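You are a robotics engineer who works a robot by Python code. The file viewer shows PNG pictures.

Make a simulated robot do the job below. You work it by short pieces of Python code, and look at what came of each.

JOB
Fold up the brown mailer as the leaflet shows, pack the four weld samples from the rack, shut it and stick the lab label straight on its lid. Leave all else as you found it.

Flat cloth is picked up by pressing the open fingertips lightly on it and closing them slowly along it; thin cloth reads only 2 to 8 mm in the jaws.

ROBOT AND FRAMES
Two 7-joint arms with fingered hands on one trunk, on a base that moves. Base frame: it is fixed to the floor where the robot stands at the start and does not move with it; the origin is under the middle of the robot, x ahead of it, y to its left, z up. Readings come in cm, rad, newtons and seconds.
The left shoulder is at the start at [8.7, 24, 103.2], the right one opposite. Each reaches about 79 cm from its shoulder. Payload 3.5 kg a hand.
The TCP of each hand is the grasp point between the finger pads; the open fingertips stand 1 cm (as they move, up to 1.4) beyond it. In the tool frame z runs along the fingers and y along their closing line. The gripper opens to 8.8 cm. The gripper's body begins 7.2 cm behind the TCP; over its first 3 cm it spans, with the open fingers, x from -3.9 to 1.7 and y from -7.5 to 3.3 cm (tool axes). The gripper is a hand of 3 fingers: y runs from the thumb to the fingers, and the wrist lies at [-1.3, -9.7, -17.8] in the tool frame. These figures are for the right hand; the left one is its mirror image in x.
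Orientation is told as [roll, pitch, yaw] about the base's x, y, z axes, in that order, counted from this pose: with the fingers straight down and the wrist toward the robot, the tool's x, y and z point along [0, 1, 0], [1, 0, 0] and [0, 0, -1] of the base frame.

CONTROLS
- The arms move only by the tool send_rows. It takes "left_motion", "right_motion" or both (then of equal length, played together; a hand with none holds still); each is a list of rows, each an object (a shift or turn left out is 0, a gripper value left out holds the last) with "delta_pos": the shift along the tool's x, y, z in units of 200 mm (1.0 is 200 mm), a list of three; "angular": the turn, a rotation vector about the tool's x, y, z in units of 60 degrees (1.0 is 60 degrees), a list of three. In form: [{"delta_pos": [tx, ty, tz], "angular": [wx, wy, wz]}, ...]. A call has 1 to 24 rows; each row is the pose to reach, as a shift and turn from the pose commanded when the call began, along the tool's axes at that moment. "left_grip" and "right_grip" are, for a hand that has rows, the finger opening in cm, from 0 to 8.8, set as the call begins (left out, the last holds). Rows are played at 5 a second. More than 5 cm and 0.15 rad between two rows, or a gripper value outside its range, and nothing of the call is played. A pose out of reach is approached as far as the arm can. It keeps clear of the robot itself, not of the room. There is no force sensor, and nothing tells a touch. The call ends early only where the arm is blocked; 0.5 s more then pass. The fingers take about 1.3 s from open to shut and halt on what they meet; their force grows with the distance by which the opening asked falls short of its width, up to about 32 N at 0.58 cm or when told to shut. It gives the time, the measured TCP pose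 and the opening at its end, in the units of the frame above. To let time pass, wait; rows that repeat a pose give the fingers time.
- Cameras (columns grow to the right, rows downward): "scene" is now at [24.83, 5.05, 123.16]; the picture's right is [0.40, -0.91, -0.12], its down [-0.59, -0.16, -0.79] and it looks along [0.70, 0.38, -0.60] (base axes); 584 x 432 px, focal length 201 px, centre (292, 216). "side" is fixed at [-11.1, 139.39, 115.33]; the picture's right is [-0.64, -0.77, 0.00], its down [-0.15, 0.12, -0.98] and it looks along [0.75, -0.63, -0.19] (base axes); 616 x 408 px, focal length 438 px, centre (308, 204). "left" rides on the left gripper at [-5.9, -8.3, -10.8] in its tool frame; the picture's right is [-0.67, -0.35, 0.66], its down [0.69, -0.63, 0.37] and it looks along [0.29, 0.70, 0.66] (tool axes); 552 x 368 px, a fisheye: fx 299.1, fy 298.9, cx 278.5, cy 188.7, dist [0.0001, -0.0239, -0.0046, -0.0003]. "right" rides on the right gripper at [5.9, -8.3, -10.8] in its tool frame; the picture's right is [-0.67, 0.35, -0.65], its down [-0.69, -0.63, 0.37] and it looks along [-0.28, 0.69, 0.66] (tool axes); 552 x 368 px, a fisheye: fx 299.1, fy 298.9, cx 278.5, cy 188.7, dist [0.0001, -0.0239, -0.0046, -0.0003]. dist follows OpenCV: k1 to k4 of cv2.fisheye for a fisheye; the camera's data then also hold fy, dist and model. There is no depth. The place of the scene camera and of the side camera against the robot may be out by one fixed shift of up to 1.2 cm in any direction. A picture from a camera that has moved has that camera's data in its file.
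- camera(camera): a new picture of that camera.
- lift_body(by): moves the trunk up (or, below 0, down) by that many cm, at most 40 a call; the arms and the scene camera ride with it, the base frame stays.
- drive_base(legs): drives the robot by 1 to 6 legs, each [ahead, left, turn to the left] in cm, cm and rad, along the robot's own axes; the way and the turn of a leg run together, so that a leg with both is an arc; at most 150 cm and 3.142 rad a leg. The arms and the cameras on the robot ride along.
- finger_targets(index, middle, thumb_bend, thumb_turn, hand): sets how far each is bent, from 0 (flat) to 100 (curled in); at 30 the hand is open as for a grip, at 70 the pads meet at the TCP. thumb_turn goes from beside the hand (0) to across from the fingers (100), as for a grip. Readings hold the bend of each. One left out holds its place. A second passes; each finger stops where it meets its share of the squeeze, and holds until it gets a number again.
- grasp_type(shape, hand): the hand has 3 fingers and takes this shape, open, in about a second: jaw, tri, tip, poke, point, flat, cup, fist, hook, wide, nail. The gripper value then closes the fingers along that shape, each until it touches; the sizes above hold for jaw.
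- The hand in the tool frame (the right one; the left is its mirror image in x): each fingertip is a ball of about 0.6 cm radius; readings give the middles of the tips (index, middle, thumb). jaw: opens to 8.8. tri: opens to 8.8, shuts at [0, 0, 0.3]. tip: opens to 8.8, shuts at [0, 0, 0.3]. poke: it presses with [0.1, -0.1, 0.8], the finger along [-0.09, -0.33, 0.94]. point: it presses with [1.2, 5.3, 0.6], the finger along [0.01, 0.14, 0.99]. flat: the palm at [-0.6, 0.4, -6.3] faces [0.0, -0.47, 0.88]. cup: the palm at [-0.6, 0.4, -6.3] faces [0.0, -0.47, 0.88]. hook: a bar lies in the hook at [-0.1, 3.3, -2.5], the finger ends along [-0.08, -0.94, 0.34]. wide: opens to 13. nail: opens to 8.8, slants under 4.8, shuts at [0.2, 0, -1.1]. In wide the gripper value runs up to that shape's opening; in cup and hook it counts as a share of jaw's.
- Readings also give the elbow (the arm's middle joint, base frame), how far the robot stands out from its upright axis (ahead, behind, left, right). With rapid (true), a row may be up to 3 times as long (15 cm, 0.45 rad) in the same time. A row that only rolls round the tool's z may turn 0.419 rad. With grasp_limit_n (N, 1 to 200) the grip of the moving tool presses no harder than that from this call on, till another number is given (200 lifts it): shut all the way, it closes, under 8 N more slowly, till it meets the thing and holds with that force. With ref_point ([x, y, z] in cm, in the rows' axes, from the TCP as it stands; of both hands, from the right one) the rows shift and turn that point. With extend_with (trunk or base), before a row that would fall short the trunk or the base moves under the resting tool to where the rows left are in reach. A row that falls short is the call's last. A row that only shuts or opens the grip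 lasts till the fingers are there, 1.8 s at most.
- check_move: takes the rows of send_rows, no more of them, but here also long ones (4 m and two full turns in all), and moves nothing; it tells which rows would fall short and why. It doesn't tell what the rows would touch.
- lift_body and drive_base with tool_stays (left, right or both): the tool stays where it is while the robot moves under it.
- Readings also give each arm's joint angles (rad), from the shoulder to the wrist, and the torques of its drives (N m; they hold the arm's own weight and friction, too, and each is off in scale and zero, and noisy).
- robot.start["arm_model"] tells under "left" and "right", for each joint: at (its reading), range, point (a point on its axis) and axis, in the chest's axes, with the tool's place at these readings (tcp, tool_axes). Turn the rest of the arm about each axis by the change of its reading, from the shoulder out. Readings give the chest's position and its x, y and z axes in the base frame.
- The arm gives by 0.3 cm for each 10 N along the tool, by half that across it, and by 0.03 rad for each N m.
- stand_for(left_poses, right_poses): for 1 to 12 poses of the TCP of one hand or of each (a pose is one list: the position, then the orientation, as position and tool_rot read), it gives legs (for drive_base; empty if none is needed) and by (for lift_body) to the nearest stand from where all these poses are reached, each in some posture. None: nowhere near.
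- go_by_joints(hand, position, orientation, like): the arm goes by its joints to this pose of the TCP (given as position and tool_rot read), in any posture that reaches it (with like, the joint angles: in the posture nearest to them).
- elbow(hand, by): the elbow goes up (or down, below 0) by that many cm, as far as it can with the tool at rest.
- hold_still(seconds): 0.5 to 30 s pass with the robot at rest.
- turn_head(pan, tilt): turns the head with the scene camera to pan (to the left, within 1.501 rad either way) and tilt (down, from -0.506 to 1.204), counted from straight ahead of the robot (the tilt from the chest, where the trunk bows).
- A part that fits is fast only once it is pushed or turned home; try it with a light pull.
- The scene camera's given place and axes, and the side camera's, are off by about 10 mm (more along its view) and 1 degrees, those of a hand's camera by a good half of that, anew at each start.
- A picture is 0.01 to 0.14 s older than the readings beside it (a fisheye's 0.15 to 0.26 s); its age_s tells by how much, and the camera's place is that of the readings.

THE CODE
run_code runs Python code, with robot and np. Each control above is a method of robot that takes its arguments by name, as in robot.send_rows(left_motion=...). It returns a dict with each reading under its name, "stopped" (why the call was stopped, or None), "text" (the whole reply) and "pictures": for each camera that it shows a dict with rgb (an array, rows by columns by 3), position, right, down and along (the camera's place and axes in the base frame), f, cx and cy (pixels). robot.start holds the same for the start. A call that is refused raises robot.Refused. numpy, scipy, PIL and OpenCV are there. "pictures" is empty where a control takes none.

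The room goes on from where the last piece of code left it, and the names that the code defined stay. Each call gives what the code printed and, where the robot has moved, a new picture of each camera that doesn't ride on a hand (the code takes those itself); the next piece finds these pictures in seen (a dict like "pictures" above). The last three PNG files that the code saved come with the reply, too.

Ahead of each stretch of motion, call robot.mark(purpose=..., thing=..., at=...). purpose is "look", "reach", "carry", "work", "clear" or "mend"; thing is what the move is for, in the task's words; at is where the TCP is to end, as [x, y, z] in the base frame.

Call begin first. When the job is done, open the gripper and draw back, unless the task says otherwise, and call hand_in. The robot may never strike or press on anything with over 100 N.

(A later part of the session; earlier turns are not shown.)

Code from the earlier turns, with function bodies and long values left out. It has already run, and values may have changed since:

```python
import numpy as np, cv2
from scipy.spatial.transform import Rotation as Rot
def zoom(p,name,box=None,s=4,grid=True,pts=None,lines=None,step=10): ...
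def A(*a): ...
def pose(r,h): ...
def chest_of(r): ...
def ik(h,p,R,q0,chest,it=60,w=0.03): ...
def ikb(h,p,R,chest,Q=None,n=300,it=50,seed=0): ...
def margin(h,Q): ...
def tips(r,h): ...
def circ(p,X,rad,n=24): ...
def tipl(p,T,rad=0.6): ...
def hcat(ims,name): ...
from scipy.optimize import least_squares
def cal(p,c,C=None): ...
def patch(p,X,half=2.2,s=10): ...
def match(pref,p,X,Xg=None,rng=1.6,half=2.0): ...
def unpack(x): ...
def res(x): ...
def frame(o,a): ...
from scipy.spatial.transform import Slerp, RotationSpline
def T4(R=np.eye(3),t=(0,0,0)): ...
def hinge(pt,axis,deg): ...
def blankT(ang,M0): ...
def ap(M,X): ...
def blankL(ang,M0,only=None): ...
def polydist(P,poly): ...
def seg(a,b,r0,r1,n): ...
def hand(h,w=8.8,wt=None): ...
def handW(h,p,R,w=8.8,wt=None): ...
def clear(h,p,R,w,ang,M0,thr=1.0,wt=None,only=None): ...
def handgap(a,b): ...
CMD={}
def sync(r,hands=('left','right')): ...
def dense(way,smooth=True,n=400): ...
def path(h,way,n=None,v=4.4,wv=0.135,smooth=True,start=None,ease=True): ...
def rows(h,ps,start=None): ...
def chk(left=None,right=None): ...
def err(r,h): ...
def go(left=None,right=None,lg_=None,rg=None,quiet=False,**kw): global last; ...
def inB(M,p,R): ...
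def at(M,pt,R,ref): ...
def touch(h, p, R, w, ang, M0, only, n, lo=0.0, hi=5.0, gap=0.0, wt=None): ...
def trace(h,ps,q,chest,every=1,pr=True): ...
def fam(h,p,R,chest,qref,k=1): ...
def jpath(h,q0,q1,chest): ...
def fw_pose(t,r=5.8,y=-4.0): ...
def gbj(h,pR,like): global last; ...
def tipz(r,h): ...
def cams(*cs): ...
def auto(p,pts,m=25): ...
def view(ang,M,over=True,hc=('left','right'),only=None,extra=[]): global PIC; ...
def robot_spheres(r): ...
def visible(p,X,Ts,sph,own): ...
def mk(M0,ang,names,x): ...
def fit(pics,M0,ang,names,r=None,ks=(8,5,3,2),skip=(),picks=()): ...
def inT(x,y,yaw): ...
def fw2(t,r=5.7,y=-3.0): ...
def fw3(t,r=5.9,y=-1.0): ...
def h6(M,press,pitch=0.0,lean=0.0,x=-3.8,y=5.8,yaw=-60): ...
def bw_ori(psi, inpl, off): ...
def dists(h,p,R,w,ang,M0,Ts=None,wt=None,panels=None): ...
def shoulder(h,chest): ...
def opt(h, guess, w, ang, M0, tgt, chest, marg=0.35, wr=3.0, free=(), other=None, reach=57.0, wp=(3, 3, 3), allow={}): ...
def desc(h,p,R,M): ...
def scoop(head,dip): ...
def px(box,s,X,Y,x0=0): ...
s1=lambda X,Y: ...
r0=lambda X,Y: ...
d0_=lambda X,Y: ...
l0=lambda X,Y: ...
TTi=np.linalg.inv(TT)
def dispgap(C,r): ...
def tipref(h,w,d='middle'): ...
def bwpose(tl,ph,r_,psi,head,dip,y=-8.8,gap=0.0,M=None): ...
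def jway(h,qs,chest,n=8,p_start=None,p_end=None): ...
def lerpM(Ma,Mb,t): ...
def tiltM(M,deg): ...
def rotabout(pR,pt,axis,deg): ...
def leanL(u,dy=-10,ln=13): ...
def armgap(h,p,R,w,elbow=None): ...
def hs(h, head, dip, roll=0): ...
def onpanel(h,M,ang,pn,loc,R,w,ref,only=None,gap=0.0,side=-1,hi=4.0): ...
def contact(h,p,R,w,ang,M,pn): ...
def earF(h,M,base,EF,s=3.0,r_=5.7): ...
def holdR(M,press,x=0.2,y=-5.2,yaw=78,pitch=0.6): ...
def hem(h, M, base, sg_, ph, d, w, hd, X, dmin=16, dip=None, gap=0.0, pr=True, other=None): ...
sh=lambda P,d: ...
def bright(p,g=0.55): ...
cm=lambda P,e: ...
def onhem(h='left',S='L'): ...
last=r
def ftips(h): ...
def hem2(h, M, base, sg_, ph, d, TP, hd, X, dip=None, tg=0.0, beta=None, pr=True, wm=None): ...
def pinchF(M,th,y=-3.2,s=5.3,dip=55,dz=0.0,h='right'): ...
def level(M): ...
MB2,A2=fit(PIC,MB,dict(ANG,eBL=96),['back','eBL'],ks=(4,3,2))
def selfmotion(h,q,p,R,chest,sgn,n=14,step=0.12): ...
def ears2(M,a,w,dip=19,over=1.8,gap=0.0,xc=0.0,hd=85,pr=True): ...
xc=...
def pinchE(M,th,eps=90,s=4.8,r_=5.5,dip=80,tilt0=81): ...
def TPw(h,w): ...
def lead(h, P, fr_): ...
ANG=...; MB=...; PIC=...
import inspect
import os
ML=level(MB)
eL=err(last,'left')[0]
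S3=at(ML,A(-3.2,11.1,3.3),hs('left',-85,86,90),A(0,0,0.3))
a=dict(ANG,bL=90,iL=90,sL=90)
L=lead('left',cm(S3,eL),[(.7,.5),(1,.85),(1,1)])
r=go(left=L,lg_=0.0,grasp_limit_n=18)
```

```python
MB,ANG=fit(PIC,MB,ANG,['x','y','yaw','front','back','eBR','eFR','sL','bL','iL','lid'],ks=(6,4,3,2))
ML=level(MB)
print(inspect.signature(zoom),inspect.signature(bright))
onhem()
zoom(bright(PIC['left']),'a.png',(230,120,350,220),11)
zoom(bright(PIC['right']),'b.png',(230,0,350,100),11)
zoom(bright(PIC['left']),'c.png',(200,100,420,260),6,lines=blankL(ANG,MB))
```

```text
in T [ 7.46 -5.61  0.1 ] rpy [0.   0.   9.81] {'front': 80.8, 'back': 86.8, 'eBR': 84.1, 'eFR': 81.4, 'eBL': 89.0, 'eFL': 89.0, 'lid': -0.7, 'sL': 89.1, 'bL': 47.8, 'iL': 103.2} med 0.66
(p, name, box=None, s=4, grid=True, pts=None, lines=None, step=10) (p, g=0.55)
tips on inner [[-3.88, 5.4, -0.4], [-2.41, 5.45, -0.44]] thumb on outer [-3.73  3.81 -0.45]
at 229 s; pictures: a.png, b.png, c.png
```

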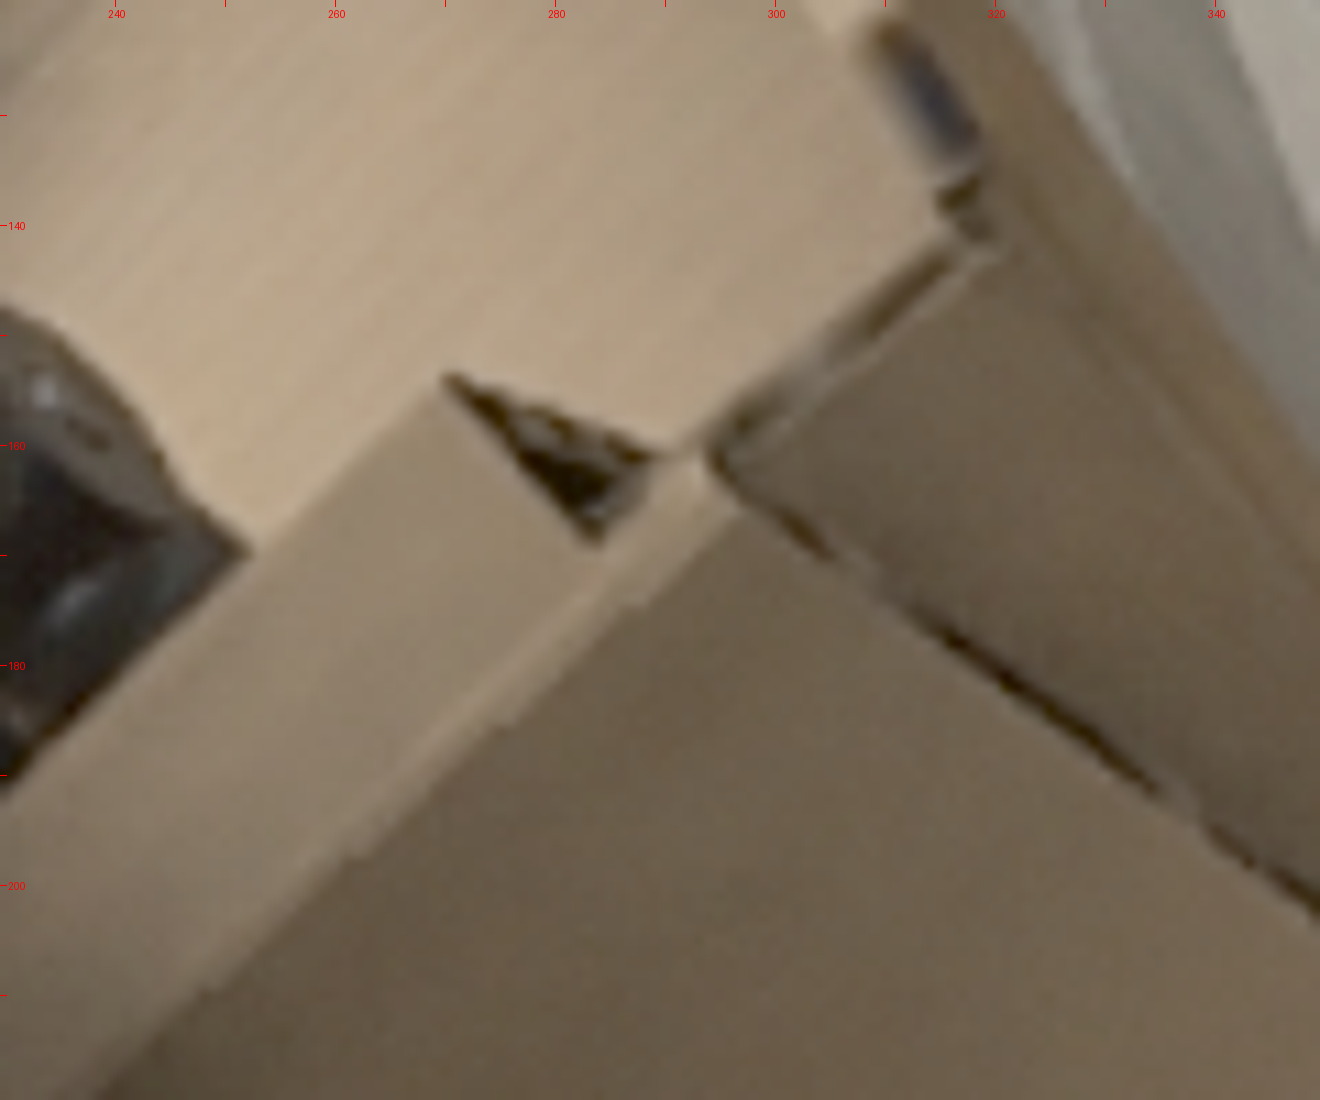

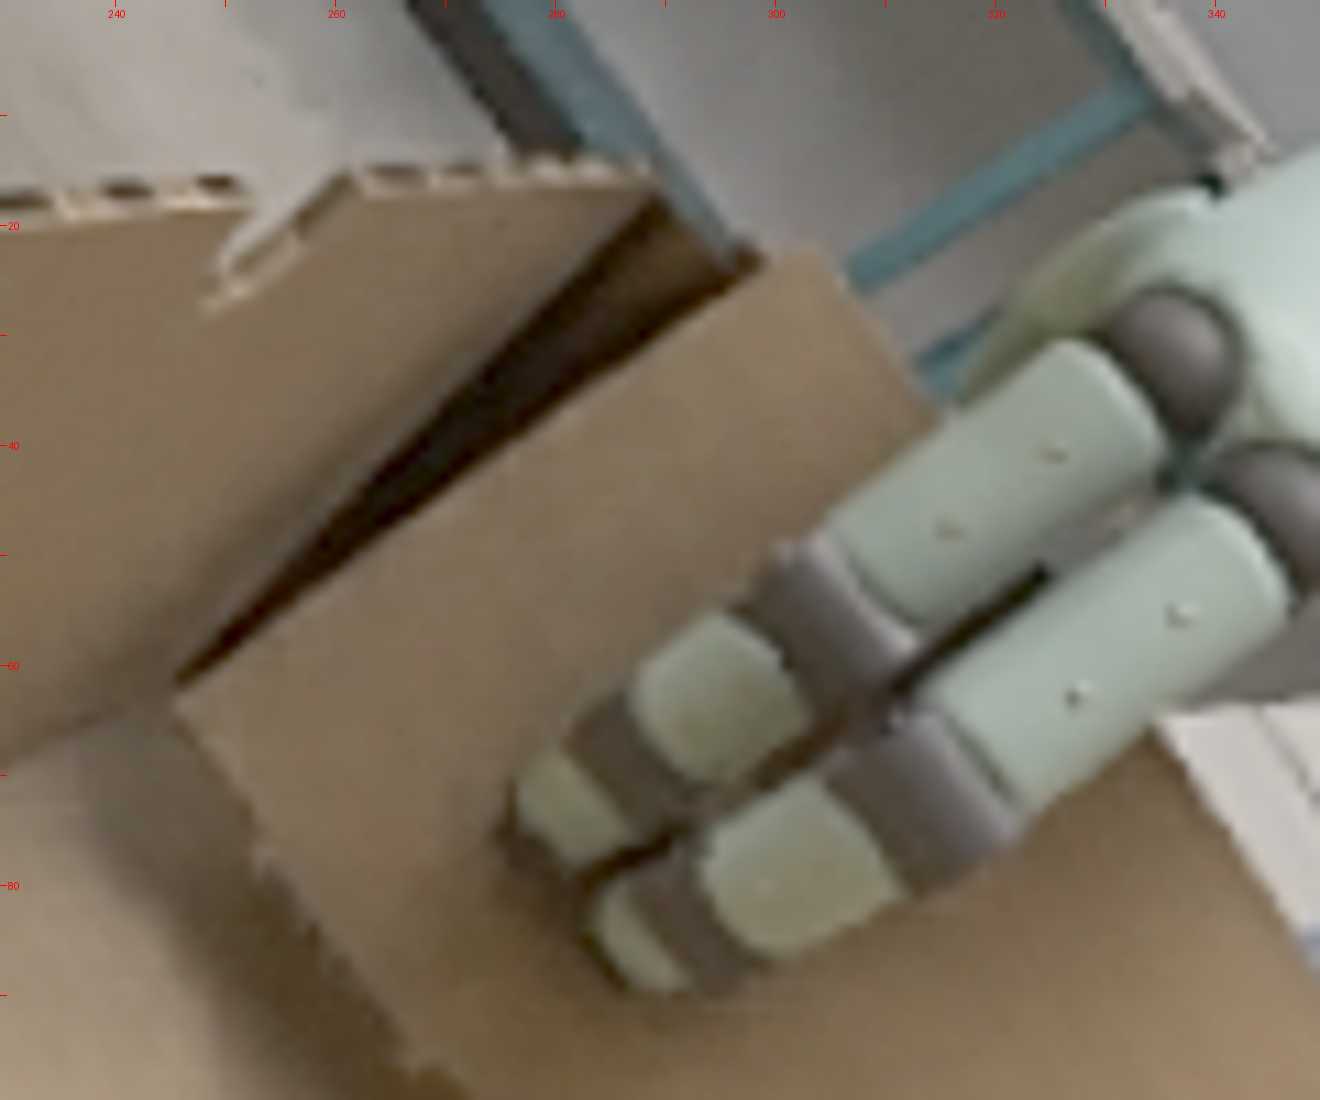

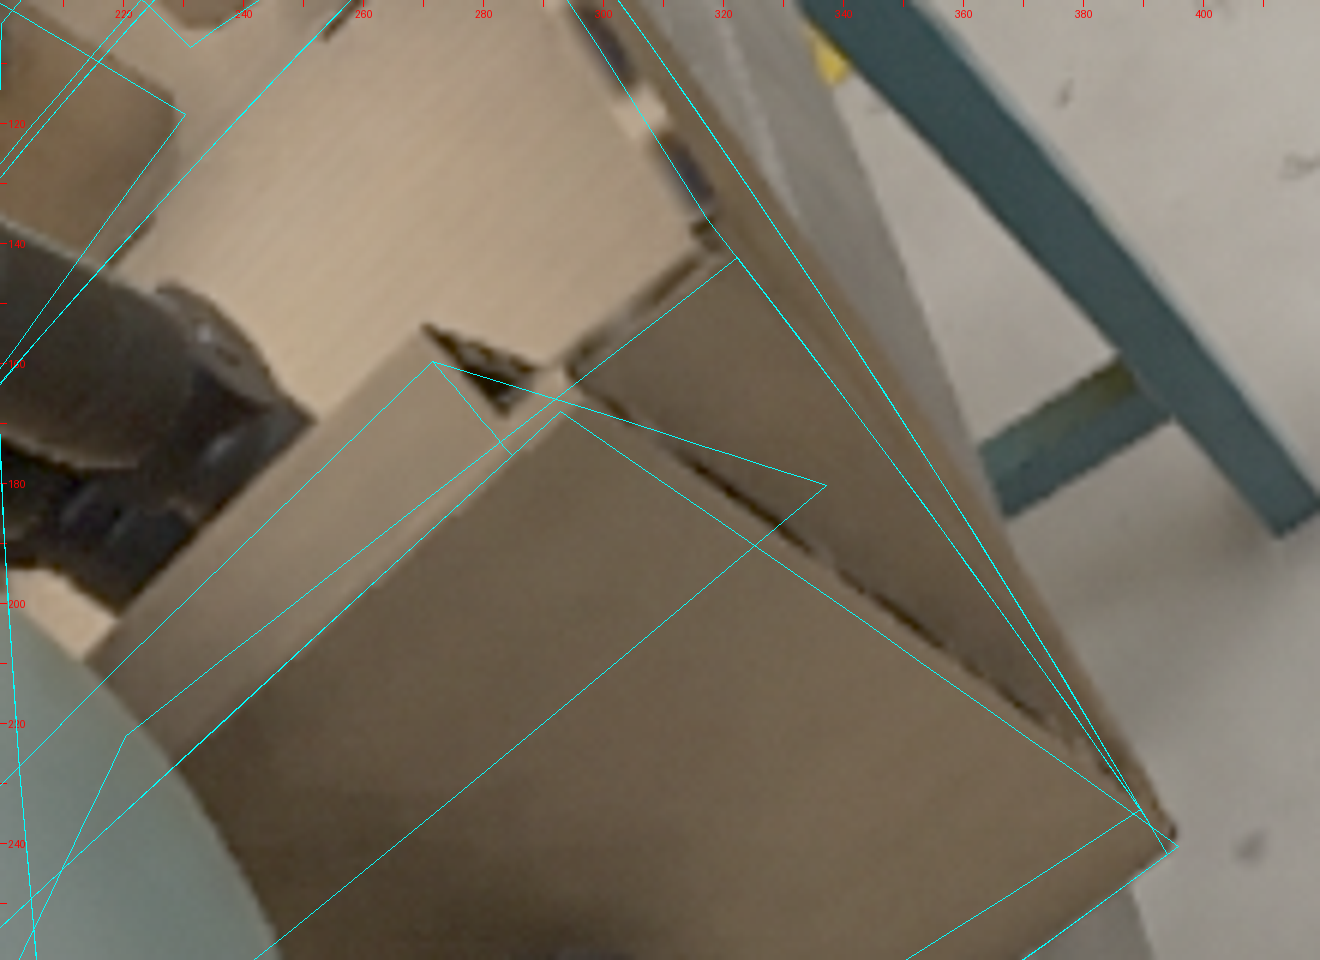

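```python
g=[k for k in globals() if not k.startswith('_')]
print(g[g.index('hem'):])
CH=chest_of(last)
for fb in (81,86,89):
    a=dict(ANG,front=fb,back=fb)
    for dip in (19,28,35):
        for w in (8.0,):
            print(fb,dip,end=' '); P=ears2(MB,a,w,dip=dip)
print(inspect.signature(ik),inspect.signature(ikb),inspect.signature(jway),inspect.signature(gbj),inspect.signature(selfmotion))
```

```text
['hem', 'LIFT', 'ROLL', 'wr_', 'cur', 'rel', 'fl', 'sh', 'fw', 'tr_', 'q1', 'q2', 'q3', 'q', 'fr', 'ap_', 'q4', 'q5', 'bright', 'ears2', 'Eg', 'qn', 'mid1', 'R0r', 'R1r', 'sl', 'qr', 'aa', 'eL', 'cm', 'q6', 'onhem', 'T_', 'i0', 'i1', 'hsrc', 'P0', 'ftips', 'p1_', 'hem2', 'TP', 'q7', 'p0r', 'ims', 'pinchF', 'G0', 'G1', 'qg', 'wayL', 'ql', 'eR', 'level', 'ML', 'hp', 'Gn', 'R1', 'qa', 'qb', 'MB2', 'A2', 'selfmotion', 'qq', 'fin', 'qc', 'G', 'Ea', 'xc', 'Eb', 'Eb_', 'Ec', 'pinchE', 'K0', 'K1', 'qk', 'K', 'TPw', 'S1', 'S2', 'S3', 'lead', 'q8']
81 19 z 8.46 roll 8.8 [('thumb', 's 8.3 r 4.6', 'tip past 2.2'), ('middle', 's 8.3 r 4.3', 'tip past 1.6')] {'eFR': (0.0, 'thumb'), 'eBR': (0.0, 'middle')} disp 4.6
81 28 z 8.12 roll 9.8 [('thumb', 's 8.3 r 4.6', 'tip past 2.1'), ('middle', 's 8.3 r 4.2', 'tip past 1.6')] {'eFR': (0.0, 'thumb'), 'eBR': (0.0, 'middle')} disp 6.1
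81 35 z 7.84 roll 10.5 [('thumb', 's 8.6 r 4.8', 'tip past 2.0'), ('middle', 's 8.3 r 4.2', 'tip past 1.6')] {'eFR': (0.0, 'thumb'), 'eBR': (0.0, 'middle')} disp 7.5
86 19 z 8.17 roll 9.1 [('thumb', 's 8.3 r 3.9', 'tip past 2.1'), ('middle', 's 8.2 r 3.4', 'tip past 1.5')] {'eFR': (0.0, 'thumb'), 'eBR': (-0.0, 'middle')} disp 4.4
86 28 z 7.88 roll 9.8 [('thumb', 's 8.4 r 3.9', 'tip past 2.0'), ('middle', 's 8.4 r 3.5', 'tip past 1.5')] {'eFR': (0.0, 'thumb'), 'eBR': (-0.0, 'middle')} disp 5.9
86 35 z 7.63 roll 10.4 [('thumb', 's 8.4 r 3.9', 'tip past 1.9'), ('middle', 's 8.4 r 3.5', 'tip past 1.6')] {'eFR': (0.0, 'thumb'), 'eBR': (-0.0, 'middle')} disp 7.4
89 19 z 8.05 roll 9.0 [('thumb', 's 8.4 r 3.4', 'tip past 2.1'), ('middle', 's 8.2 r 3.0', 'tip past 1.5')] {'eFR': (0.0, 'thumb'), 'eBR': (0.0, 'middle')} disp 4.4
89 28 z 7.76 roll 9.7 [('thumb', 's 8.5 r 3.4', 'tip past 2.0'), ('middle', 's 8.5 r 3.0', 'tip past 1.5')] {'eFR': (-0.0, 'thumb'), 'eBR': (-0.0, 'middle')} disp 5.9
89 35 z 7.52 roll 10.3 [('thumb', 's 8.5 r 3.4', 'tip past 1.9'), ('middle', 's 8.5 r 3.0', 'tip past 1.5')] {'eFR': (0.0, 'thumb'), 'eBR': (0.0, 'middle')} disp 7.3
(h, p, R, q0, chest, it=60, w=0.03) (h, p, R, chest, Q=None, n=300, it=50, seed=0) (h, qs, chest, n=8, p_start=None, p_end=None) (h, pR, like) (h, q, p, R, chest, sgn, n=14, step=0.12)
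at 229 s; pictures: none, as the robot has not moved
```

```python
Mi=np.linalg.inv(ML)
for nm in ['Eg','mid1','G0','G1','Gn','G','Ea','Eb','Eb_','Ec','K0','K1','K']:
    v=globals()[nm]
    try:
        if isinstance(v,tuple) and np.shape(v[1])==(3,3): print(nm,'T',ap(TTi,v[0]).round(1),'B',ap(Mi,v[0]).round(1),desc('right',*v,ML))
        else: print(nm,type(v),len(v),[ (ap(Mi,x[0]).round(1),desc('right',*x,ML)[0]) for x in v])
    except Exception as e: print(nm,v,e)
print(xc, A2)
print(os.listdir('.'))
```

```text
Eg T [  9.2 -15.    9.6] B [ 0.1 -9.6  9.5] ('head 92 dip 12 y', array([0.99, 0.06, 0.14]), 'wr', array([  4., -35.,  11.]))
mid1 T [ 5.2 -1.5  6.7] B [-1.5  4.5  6.6] ('head 90 dip 89 y', array([0.3 , 0.95, 0.01]), 'wr', array([  5., -11.,  24.]))
G0 T [ -1.6 -10.7   5.4] B [-9.8 -3.5  5.3] ('head 67 dip 51 y', array([0.95, 0.01, 0.31]), 'wr', array([-13., -24.,  16.]))
G1 T [ -0.  -10.5   5.6] B [-8.2 -3.6  5.5] ('head 88 dip 55 y', array([1.  , 0.01, 0.03]), 'wr', array([ -8., -23.,  19.]))
Gn T [  0.9 -10.4   5.2] B [-7.2 -3.7  5.1] ('head 101 dip 54 y', array([ 0.99,  0.01, -0.14]), 'wr', array([ -5., -23.,  20.]))
G T [  9.  -15.2   8.2] B [-0.1 -9.7  8.1] ('head 87 dip 19 y', array([ 0.99, -0.01,  0.14]), 'wr', array([  2., -34.,  11.]))
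Ea T [  9.3 -15.1   8.8] B [ 0.2 -9.6  8.7] ('head 87 dip 19 y', array([ 0.99, -0.  ,  0.17]), 'wr', array([  2., -34.,  12.]))
Eb T [  8.7 -15.2   8.3] B [-0.4 -9.6  8.2] ('head 87 dip 19 y', array([ 0.99, -0.01,  0.14]), 'wr', array([  1., -34.,  12.]))
Eb_ T [  9.  -15.2   8.2] B [-0.1 -9.7  8.1] ('head 87 dip 19 y', array([ 0.99, -0.01,  0.14]), 'wr', array([  2., -34.,  11.]))
Ec T [  9.5 -15.1   8.8] B [ 0.4 -9.7  8.7] ('head 87 dip 19 y', array([ 0.99, -0.  ,  0.17]), 'wr', array([  2., -34.,  12.]))
K0 T [ 13.  -16.    6.5] B [  3.7 -11.2   6.4] ('head 127 dip 78 y', array([-0.  ,  0.99,  0.17]), 'wr', array([ 19., -28.,  22.]))
K1 T [ 11.6 -16.3   5.4] B [  2.3 -11.3   5.3] ('head 59 dip 78 y', array([-0.04,  0.98,  0.17]), 'wr', array([ 14., -29.,  21.]))
K T [ 13.2 -16.1   6.5] B [  3.8 -11.3   6.4] ('head 127 dip 78 y', array([-0.  ,  0.99,  0.17]), 'wr', array([ 19., -28.,  22.]))
-0.5 {'front': np.float64(87.85267694786087), 'back': np.float64(72.95025252751107), 'eBR': np.float64(85.71065474244266), 'eFR': np.float64(92.69367037660795), 'eBL': np.float64(81.7361889596704), 'eFL': np.float64(92.47676402252083), 'lid': 0, 'sL': np.float64(90.79537800268115), 'bL': 39, 'iL': np.float64(37.569403213050386)}
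['h1.py', 'h5.py', 'now.json', 'h16.py', '.link', 'h7.py', 'h10.py', '.new', 'h15.py', 'a.png', 'h12.py', '.mark', 'c.png', 'h11.py', 'h2.py', 'h4.py', '.shown', 'h3.py', 'h8.py', 'printed.txt', 'h6.py', 'h14.py', 'pics', 'h9.py', 'h13.py', 'b.png']
at 229 s; pictures: none, as the robot has not moved
```

```python
src='''
_hand0=globals().get('_hand0',hand)
def tipsw(w):
    # right-hand tips for an opening w (beyond 8.8: shape wide)
    if 'WT' in globals(): top=np.array(WT)
    else: top=np.array([[0.5,7.15,-1.2],[-0.87,7.3,-1.1],[0,-7.15,-1.1]])
    lo=np.array([[0.5,4.92,0.17],[-0.87,4.99,0.3],[0,-5.03,0.11]]); u=(w-8.8)/4.2
    return lo+(top-lo)*np.array([u,u,0.55*u+0.45*u*u])
def hand(h,w=8.8,wt=None):
    S,N=_hand0('right',min(w,8.8),None if wt is None else min(wt,8.8)); S=S.copy()
    if w>8.8:
        tp=tipsw(w)
        for j,(nm,b,r) in enumerate((('index',(0.7,2.4,-6.5),(.8,.75,.75,.58)),('middle',(-1.3,2.6,-6.8),(.8,.75,.75,.58)),('thumb',(0.6,-2.6,-7.0),(1.25,.9,.8,.6)))):
            m=(np.array(b)+tp[j])/2+(A(0,0.9,-0.7) if nm=='middle' else 0)
            S[N==nm]=seg(b,m,r[0],r[1],6)+seg(m,tp[j],r[2],r[3],7)
    if h=='left': S[:,0]*=-1
    return S,N
def span(M,a,w,dip=18,roll=-10,hd=86,past=0.7,gf=0.0,gt=0.0,pr=True):
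    R=hs('right',hd,dip,roll); tp=tipsw(w)
    def ps(x): return at(M,A(x[0],-11.15+past,x[1]),R,tp[0])
    def rs(x):
        D,C,r,N=dists('right',*ps(x),w,a,M,panels=['eFR','back','eBR']); k=(N=='index')|(N=='middle')
        return [D['eFR'][N=='thumb'].min()-gt,min(D['back'][k].min(),D['eBR'][k].min())-gf]
    x=least_squares(rs,[11.5,8.5]).x; P=ps(x)
    if pr:
        C,r,N=handW('right',*P,w); L=ap(np.linalg.inv(blankT(a,M)['eFR']),C[N=='thumb']); i=np.abs(L[:,2]).argmin()
        print('tcp',ap(np.linalg.inv(M),P[0]).round(2),'tips',ap(np.linalg.inv(M),tp@P[1].T+P[0]).round(1).tolist(),'thumb r %.1f'%(-L[i,1]-11.05),clear('right',*P,w,a,M,1.2),'disp %.1f'%armgap('right',*P,w))
    return P
'''
open('h17.py','w').write(src); exec(compile(src,'h17.py','exec'))
for roll in (-6,-10,-14):
    print(roll)
    for fb,bb,w in ((81,77,13),(81,81,13),(85,85,11.8),(89,89,10.6)):
        a=dict(ANG,front=fb,back=bb); P=span(MB,a,w,roll=roll)
```

```text
-6
tcp [ 3.78 -8.73  6.14] tips [[10.8, -10.4, 6.3], [10.8, -10.8, 4.9], [-3.4, -9.1, 7.2]] thumb r 7.4 {'back': (0.0, 'index'), 'lid': (0.82, 'index'), 'eFR': (0.0, 'thumb'), 'eBR': (0.0, 'index'), 'dR': (0.58, 'index')} disp 3.3
tcp [ 3.3  -8.73  6.3 ] tips [[10.4, -10.5, 6.4], [10.3, -10.8, 5.1], [-3.8, -9.1, 7.4]] thumb r 7.0 {'back': (0.0, 'index'), 'lid': (0.81, 'index'), 'eFR': (0.0, 'thumb'), 'eBR': (0.0, 'index'), 'dR': (0.52, 'index')} disp 3.5
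tcp [ 3.07 -9.29  6.37] tips [[9.5, -10.4, 6.4], [9.5, -10.8, 5.1], [-3.4, -9.2, 7.2]] thumb r 6.2 {'back': (0.0, 'index'), 'lid': (0.9, 'index'), 'eFR': (0.0, 'thumb'), 'eBR': (0.0, 'index'), 'dR': (0.64, 'index')} disp 3.2
tcp [ 2.99 -9.75  6.42] tips [[8.9, -10.4, 6.4], [8.8, -10.8, 5.0], [-2.9, -9.4, 7.1]] thumb r 6.0 {'back': (0.0, 'index'), 'lid': (0.96, 'index'), 'eFR': (0.0, 'thumb'), 'eBR': (0.0, 'index'), 'dR': (0.68, 'index')} disp 3.0
-10
tcp [ 3.66 -8.58  5.78] tips [[10.7, -10.4, 5.4], [10.6, -10.8, 4.1], [-3.4, -8.8, 7.3]] thumb r 7.8 {'back': (0.0, 'index'), 'eFR': (0.0, 'thumb'), 'eBR': (0.0, 'index')} disp 3.7
tcp [ 3.23 -8.58  5.94] tips [[10.2, -10.5, 5.6], [10.1, -10.8, 4.3], [-3.8, -8.8, 7.5]] thumb r 7.5 {'back': (0.0, 'index'), 'eFR': (0.0, 'thumb'), 'eBR': (0.0, 'index'), 'dR': (1.18, 'index')} disp 4.0
tcp [ 3.06 -9.15  5.93] tips [[9.5, -10.4, 5.5], [9.4, -10.8, 4.2], [-3.4, -9.0, 7.2]] thumb r 6.6 {'back': (0.0, 'index'), 'eFR': (-0.0, 'thumb'), 'eBR': (0.0, 'index')} disp 3.6
tcp [ 3.   -9.63  5.92] tips [[8.8, -10.4, 5.5], [8.7, -10.7, 4.2], [-2.8, -9.2, 7.0]] thumb r 6.0 {'back': (-0.0, 'index'), 'eFR': (0.0, 'thumb'), 'eBR': (-0.0, 'index')} disp 3.3
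-14
tcp [ 3.54 -8.44  5.33] tips [[10.5, -10.5, 4.5], [10.3, -10.8, 3.2], [-3.4, -8.5, 7.3]] thumb r 7.8 {'back': (-0.0, 'index'), 'eFR': (-0.0, 'thumb'), 'eBR': (-0.0, 'index')} disp 4.1
tcp [ 3.18 -8.44  5.49] tips [[10.1, -10.4, 4.7], [9.9, -10.8, 3.4], [-3.8, -8.5, 7.5]] thumb r 7.4 {'back': (0.0, 'index'), 'eFR': (0.0, 'thumb'), 'eBR': (0.0, 'index')} disp 4.3
tcp [ 3.07 -9.02  5.53] tips [[9.4, -10.4, 4.7], [9.2, -10.7, 3.4], [-3.3, -8.7, 7.2]] thumb r 6.7 {'back': (0.0, 'index'), 'eFR': (-0.0, 'thumb'), 'eBR': (0.0, 'index')} disp 3.9
tcp [ 3.04 -9.5   5.46] tips [[8.8, -10.4, 4.7], [8.6, -10.7, 3.3], [-2.7, -8.9, 6.9]] thumb r 6.4 {'back': (0.0, 'index'), 'eFR': (0.0, 'thumb'), 'eBR': (0.0, 'index')} disp 3.6
at 229 s; pictures: none, as the robot has not moved
```

```python
a81=dict(ANG,back=79,eBR=84)
Eg=ears2(MB,a81,8.4,dip=16,gap=0.7,xc=0.0,hd=86)
p0,R0=CMD['right']; sl=Slerp([0,1],Rot.from_matrix([R0,Eg[1]])); print('turn',np.degrees((Rot.from_matrix(R0).inv()*Rot.from_matrix(Eg[1])).magnitude()))
Mi=np.linalg.inv(ML)
way=[(ap(ML,A(1.7,-11.4,8.6)),sl(0.07).as_matrix()),(ap(ML,A(0.8,-11.0,10.8)),sl(0.33).as_matrix()),(ap(ML,A(0.2,-10.2,10.6)),sl(0.7).as_matrix()),Eg]
Rr=path('right',way); print(len(Rr))
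lp=(*pose(last,'left'),3.0)
for i,(p,R) in enumerate(Rr):
    w=min(8.4,max(0.5,(i+1)*0.2*6.8))
    print(i,ap(Mi,p).round(1),clear('right',p,R,w,a81,MB,1.3),'disp %.1f'%armgap('right',p,R,w),handgap(lp,(p,R,w))[0])
q=trace('right',Rr,np.array(last['right_joint angles']),CH,every=3)
chk(right=Rr)
```

```text
z 9.38 roll 8.4 [('thumb', 's 9.1 r 4.7', 'tip past 2.2'), ('middle', 's 9.0 r 4.5', 'tip past 1.7')] {'eFR': (0.7, 'thumb'), 'eBR': (0.7, 'middle')} disp 4.2
turn 106.95704463667147
15
0 [  2.  -11.4   7.3] {'eBR': (0.23, 'thumb')} disp 9.2 13.6
1 [  1.5 -11.3   9.2] {'eBR': (1.07, 'thumb')} disp 9.4 13.3
2 [  1.2 -11.2  10. ] {} disp 9.1 13.3
3 [  1.  -11.1  10.6] {} disp 8.6 13.0
4 [  0.8 -11.   10.8] {} disp 8.0 12.9
5 [  0.6 -10.9  10.8] {} disp 7.3 13.1
6 [  0.5 -10.8  10.8] {} disp 6.6 13.5
7 [  0.4 -10.6  10.7] {'eFR': (0.96, 'thumb')} disp 5.8 13.9
8 [  0.3 -10.4  10.7] {'eFR': (0.43, 'thumb')} disp 5.1 14.3
9 [  0.2 -10.2  10.6] {'eFR': (0.02, 'thumb')} disp 4.3 13.8
10 [  0.1 -10.1  10.5] {'eFR': (-0.03, 'thumb')} disp 3.6 13.1
11 [  0.1 -10.   10.3] {'eFR': (0.35, 'thumb')} disp 3.2 12.5
12 [ 0.  -9.9 10. ] {'eFR': (0.58, 'thumb')} disp 3.3 11.9
13 [-0.  -9.7  9.6] {'eFR': (0.69, 'thumb'), 'eBR': (1.15, 'middle')} disp 3.8 11.4
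14 [-0.  -9.7  9.5] {'eFR': (0.7, 'thumb'), 'eBR': (0.7, 'middle')} disp 4.2 11.2
    0 e 0.0 0.00 [ 0.61  0.64 -0.12  1.6   2.24 -2.06 -0.54] m 0.62 elb [-13. -36.  14.] wr [ 14. -30.  23.]
    3 e 0.0 0.00 [ 0.57  0.76 -0.15  1.61  2.38 -1.8  -0.37] m 0.48 elb [-14. -39.  16.] wr [ 13. -32.  23.]
    6 e 0.0 0.00 [ 0.46  0.69 -0.04  1.62  2.37 -1.7  -0.15] m 0.49 elb [-17. -38.  13.] wr [ 11. -34.  20.]
    9 e 0.0 0.00 [ 0.33  0.56  0.08  1.67  2.28 -1.58  0.1 ] m 0.59 elb [-21. -36.  10.] wr [  7. -35.  16.]
    12 e 0.0 0.00 [ 0.21  0.44  0.16  1.76  2.13 -1.43  0.35] m 0.74 elb [-24. -33.   7.] wr [  4. -35.  13.]
    14 e 0.0 0.00 [ 0.14  0.38  0.18  1.81  2.03 -1.34  0.48] m 0.70 elb [-27. -32.   6.] wr [  2. -34.  12.]
every row is in reach
right fingertips at the last pose, as now bent (base frame): [[62.0, 34.8, 90.0], [62.5, 34.5, 88.6], [61.4, 34.3, 89.4]]
at 229 s; pictures: scene, side
```

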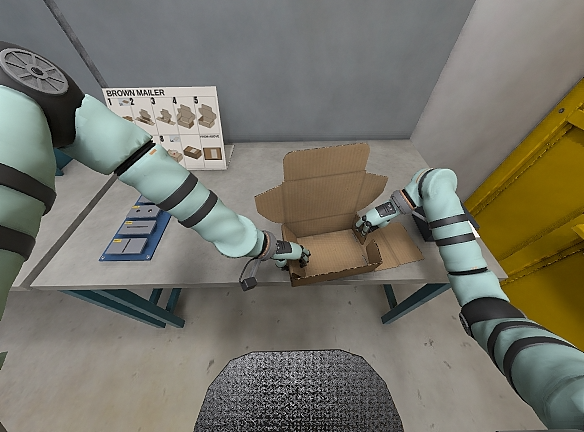

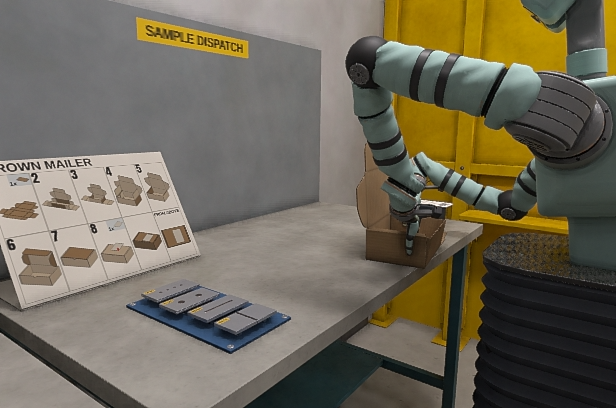

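```python
way=[(ap(ML,A(1.7,-11.4,8.8)),sl(0.06).as_matrix()),(ap(ML,A(0.8,-11.0,11.3)),sl(0.33).as_matrix()),(ap(ML,A(0.3,-10.2,11.7)),sl(0.7).as_matrix()),Eg]
Rr=[(p0+A(0,0,0.15),R0)]+path('right',way)
print(min(min([v[0] for v in clear('right',p,R,8.4,a81,MB,9).values()]) for p,R in Rr[4:]))
robot.mark(purpose='reach',thing='right ears of the brown mailer, to hold both long walls upright',at=[float(x) for x in Eg[0]])
r=go(right=Rr,rg=8.4)
print(err(r,'left'),r['left_gripper_width'])
view(ANG,MB,over=False)
MB,ANG=fit(PIC,MB,dict(ANG,back=80),['x','y','yaw','front','back','eBR','eFR','sL','iL','lid'],ks=(8,5,3,2))
```

```text
0.7
right t 232.2 err [-0.34 -0.15  0.06] [  45.09 -104.7    20.16] w 7.88 q [0.133, 0.349, 0.211, 1.84, 2.032, -1.377, 0.508] tips [[0.52, 4.77, 0.35], [-0.92, 4.81, 0.34], [-0.01, -4.82, 0.3]]
(array([ 0.21, -0.16,  0.4 ]), array([-12.24,  -4.51, 114.86])) 2.98
in T [ 7.41 -5.53  0.1 ] rpy [0.   0.   9.24] {'front': 81.0, 'back': 81.9, 'eBR': 82.9, 'eFR': 78.2, 'eBL': 89.0, 'eFL': 89.0, 'lid': -1.4, 'sL': 90.1, 'bL': 47.8, 'iL': 103.2} med 0.47
at 232 s; pictures: scene, side, a.png, b.png, c.png
```

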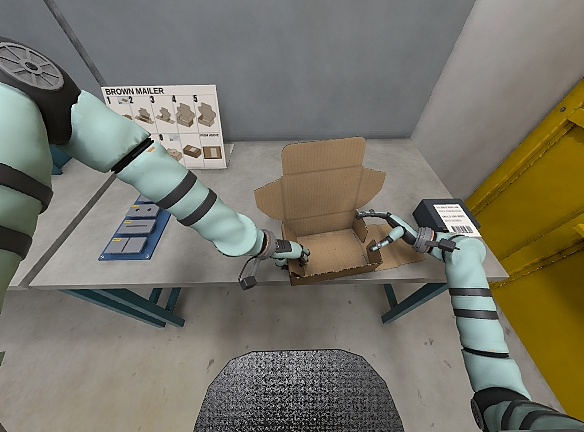

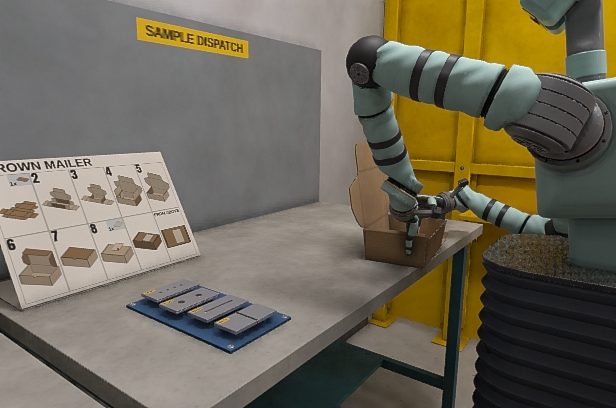

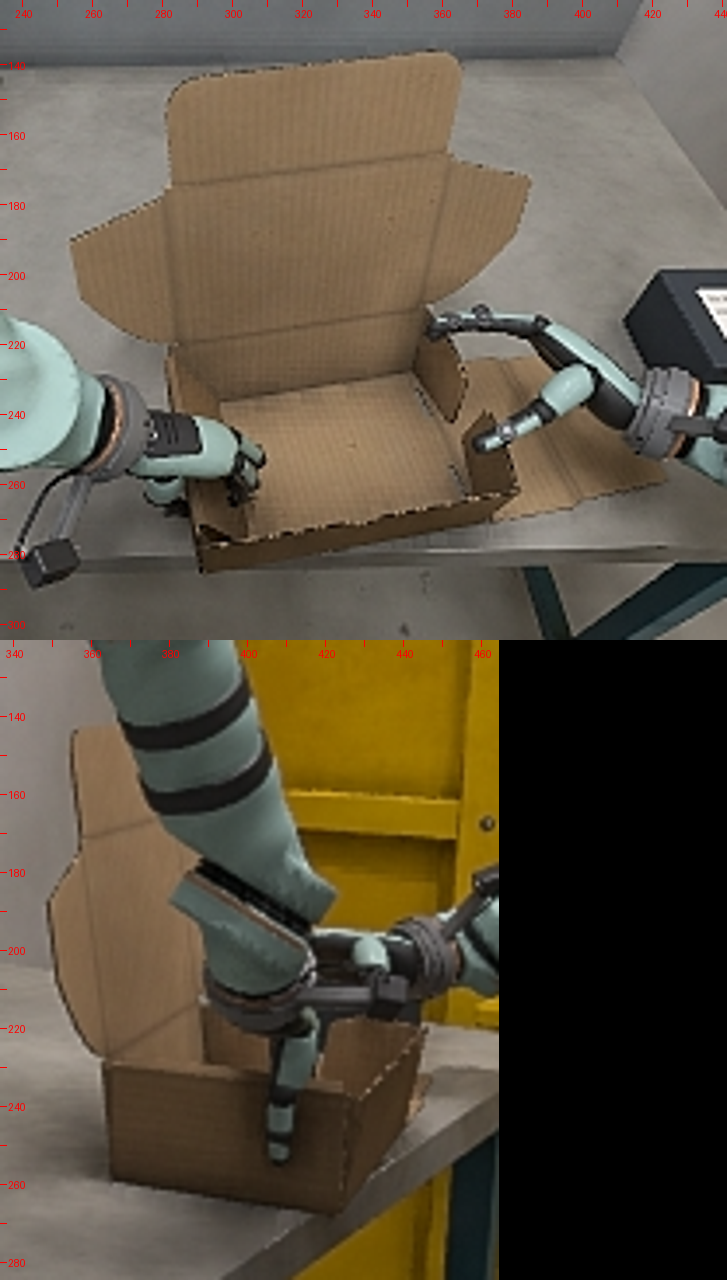

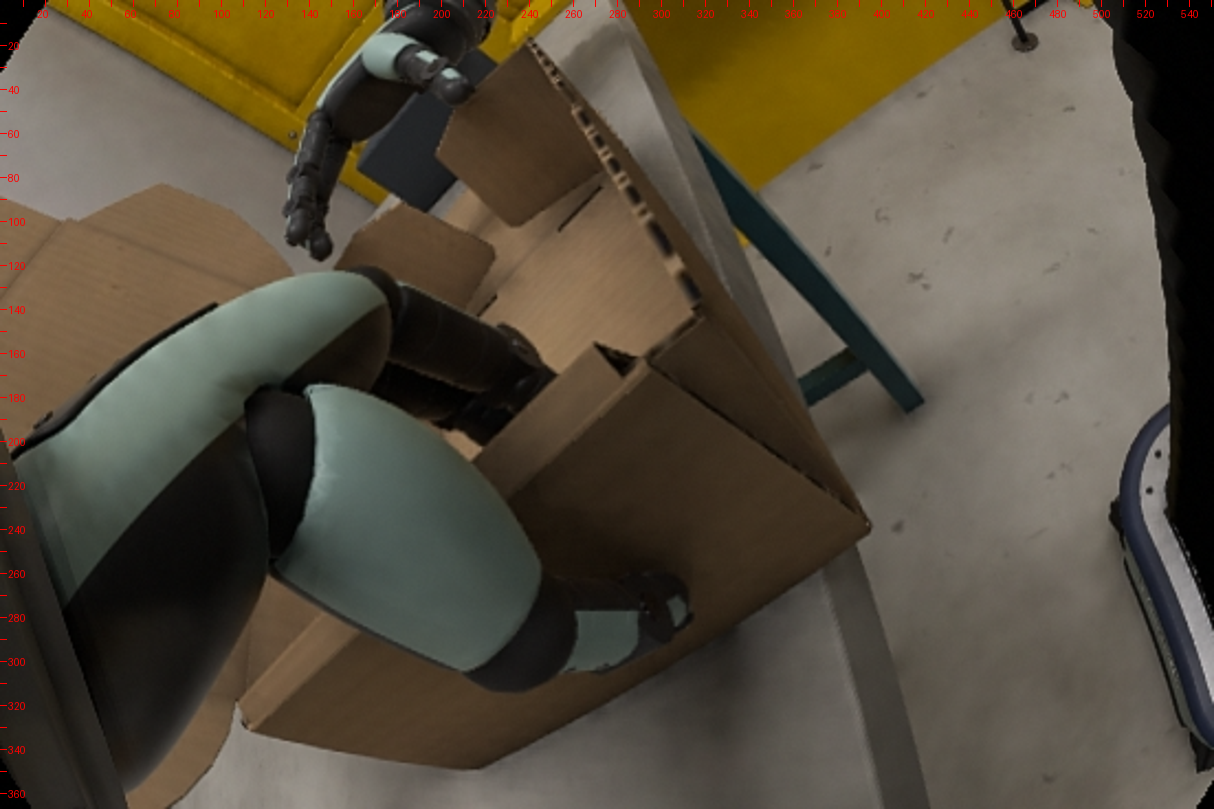

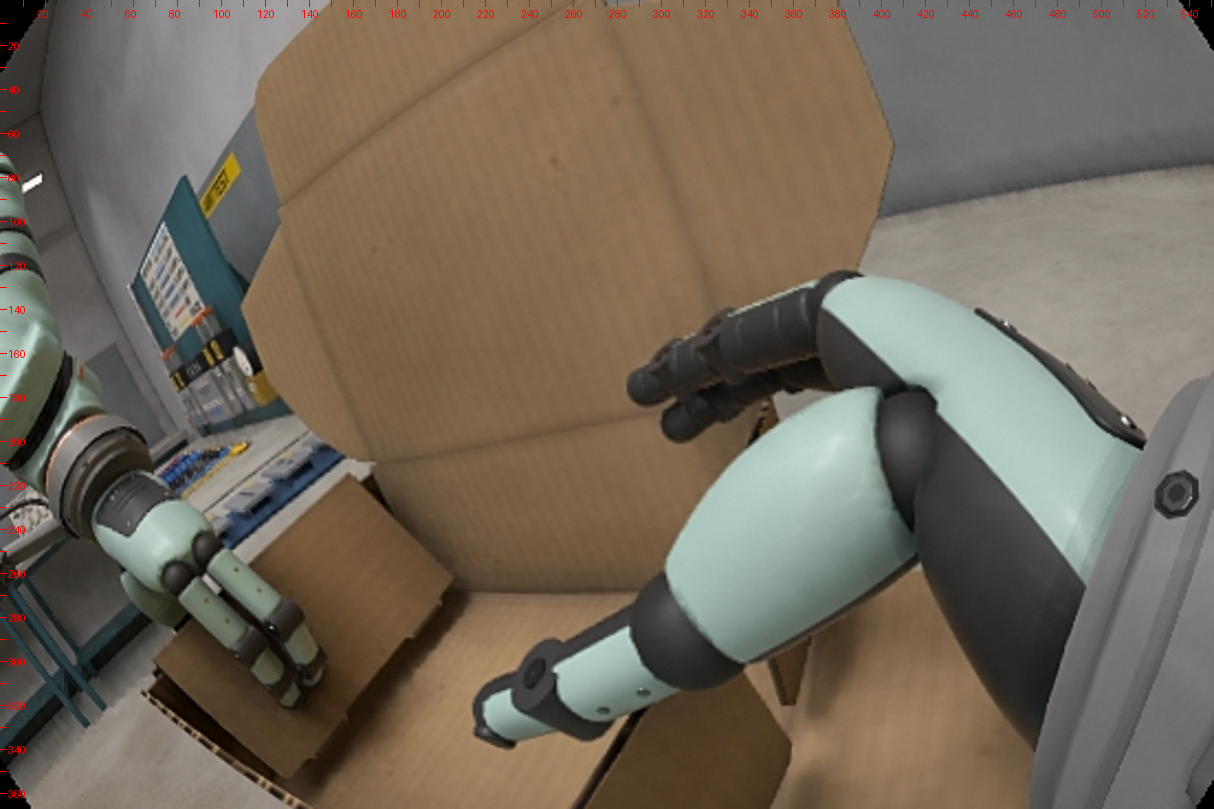

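```python
R0=np.array([[0,1,0],[1,0,0],[0,0,-1.]]).T
print(err(last,'right'),err(last,'left'))
import types,dis
used=set()
def scan(co):
    for ins in dis.get_instructions(co):
        if ins.opname=='LOAD_GLOBAL': used.add(ins.argval)
    for c in co.co_consts:
        if isinstance(c,types.CodeType): scan(c)
for k,v in list(globals().items()):
    if isinstance(v,types.FunctionType) and v.__globals__ is globals(): scan(v.__code__)
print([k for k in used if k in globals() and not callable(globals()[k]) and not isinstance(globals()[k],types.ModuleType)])
MB,ANG=fit(PIC,MB,ANG,['x','y','yaw','front','back','eBR','eFR','sL','iL','lid'],ks=(5,3,2)); ML=level(MB)
print(ap(np.linalg.inv(ML),tips(last,'right')).round(2))
print(clear('right',*pose(last,'right'),8.4,ANG,MB,3))
C_,r_,N_=handW('right',*pose(last,'right'),8.4); k_=np.isin(N_,['index','middle','thumb'])
ln=blankL(ANG,MB,['eFR','eBR'])+[(C_[i],C_[i+1]) for i in range(38) if N_[i]==N_[i+1]]
zoom(bright(PIC['left']),'a.png',(110,0,290,150),7,lines=ln)
zoom(bright(PIC['right']),'b.png',(190,110,430,368),4.5,lines=ln)
zoom(PIC['scene'],'c.png',(340,195,420,265),14,lines=ln)
```

```text
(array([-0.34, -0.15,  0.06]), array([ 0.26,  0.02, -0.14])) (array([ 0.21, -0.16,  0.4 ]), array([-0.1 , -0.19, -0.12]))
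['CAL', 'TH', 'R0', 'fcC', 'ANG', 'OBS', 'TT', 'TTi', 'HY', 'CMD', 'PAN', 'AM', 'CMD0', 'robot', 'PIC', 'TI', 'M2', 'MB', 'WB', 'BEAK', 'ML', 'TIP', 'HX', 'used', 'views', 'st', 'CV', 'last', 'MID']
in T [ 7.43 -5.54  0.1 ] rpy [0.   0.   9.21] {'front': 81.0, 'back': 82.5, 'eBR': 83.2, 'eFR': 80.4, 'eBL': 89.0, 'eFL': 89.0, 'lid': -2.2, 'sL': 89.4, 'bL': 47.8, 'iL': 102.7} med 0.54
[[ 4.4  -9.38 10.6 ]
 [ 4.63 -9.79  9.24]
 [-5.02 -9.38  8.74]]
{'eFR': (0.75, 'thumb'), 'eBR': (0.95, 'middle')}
at 232 s; pictures: a.png, b.png, c.png
```

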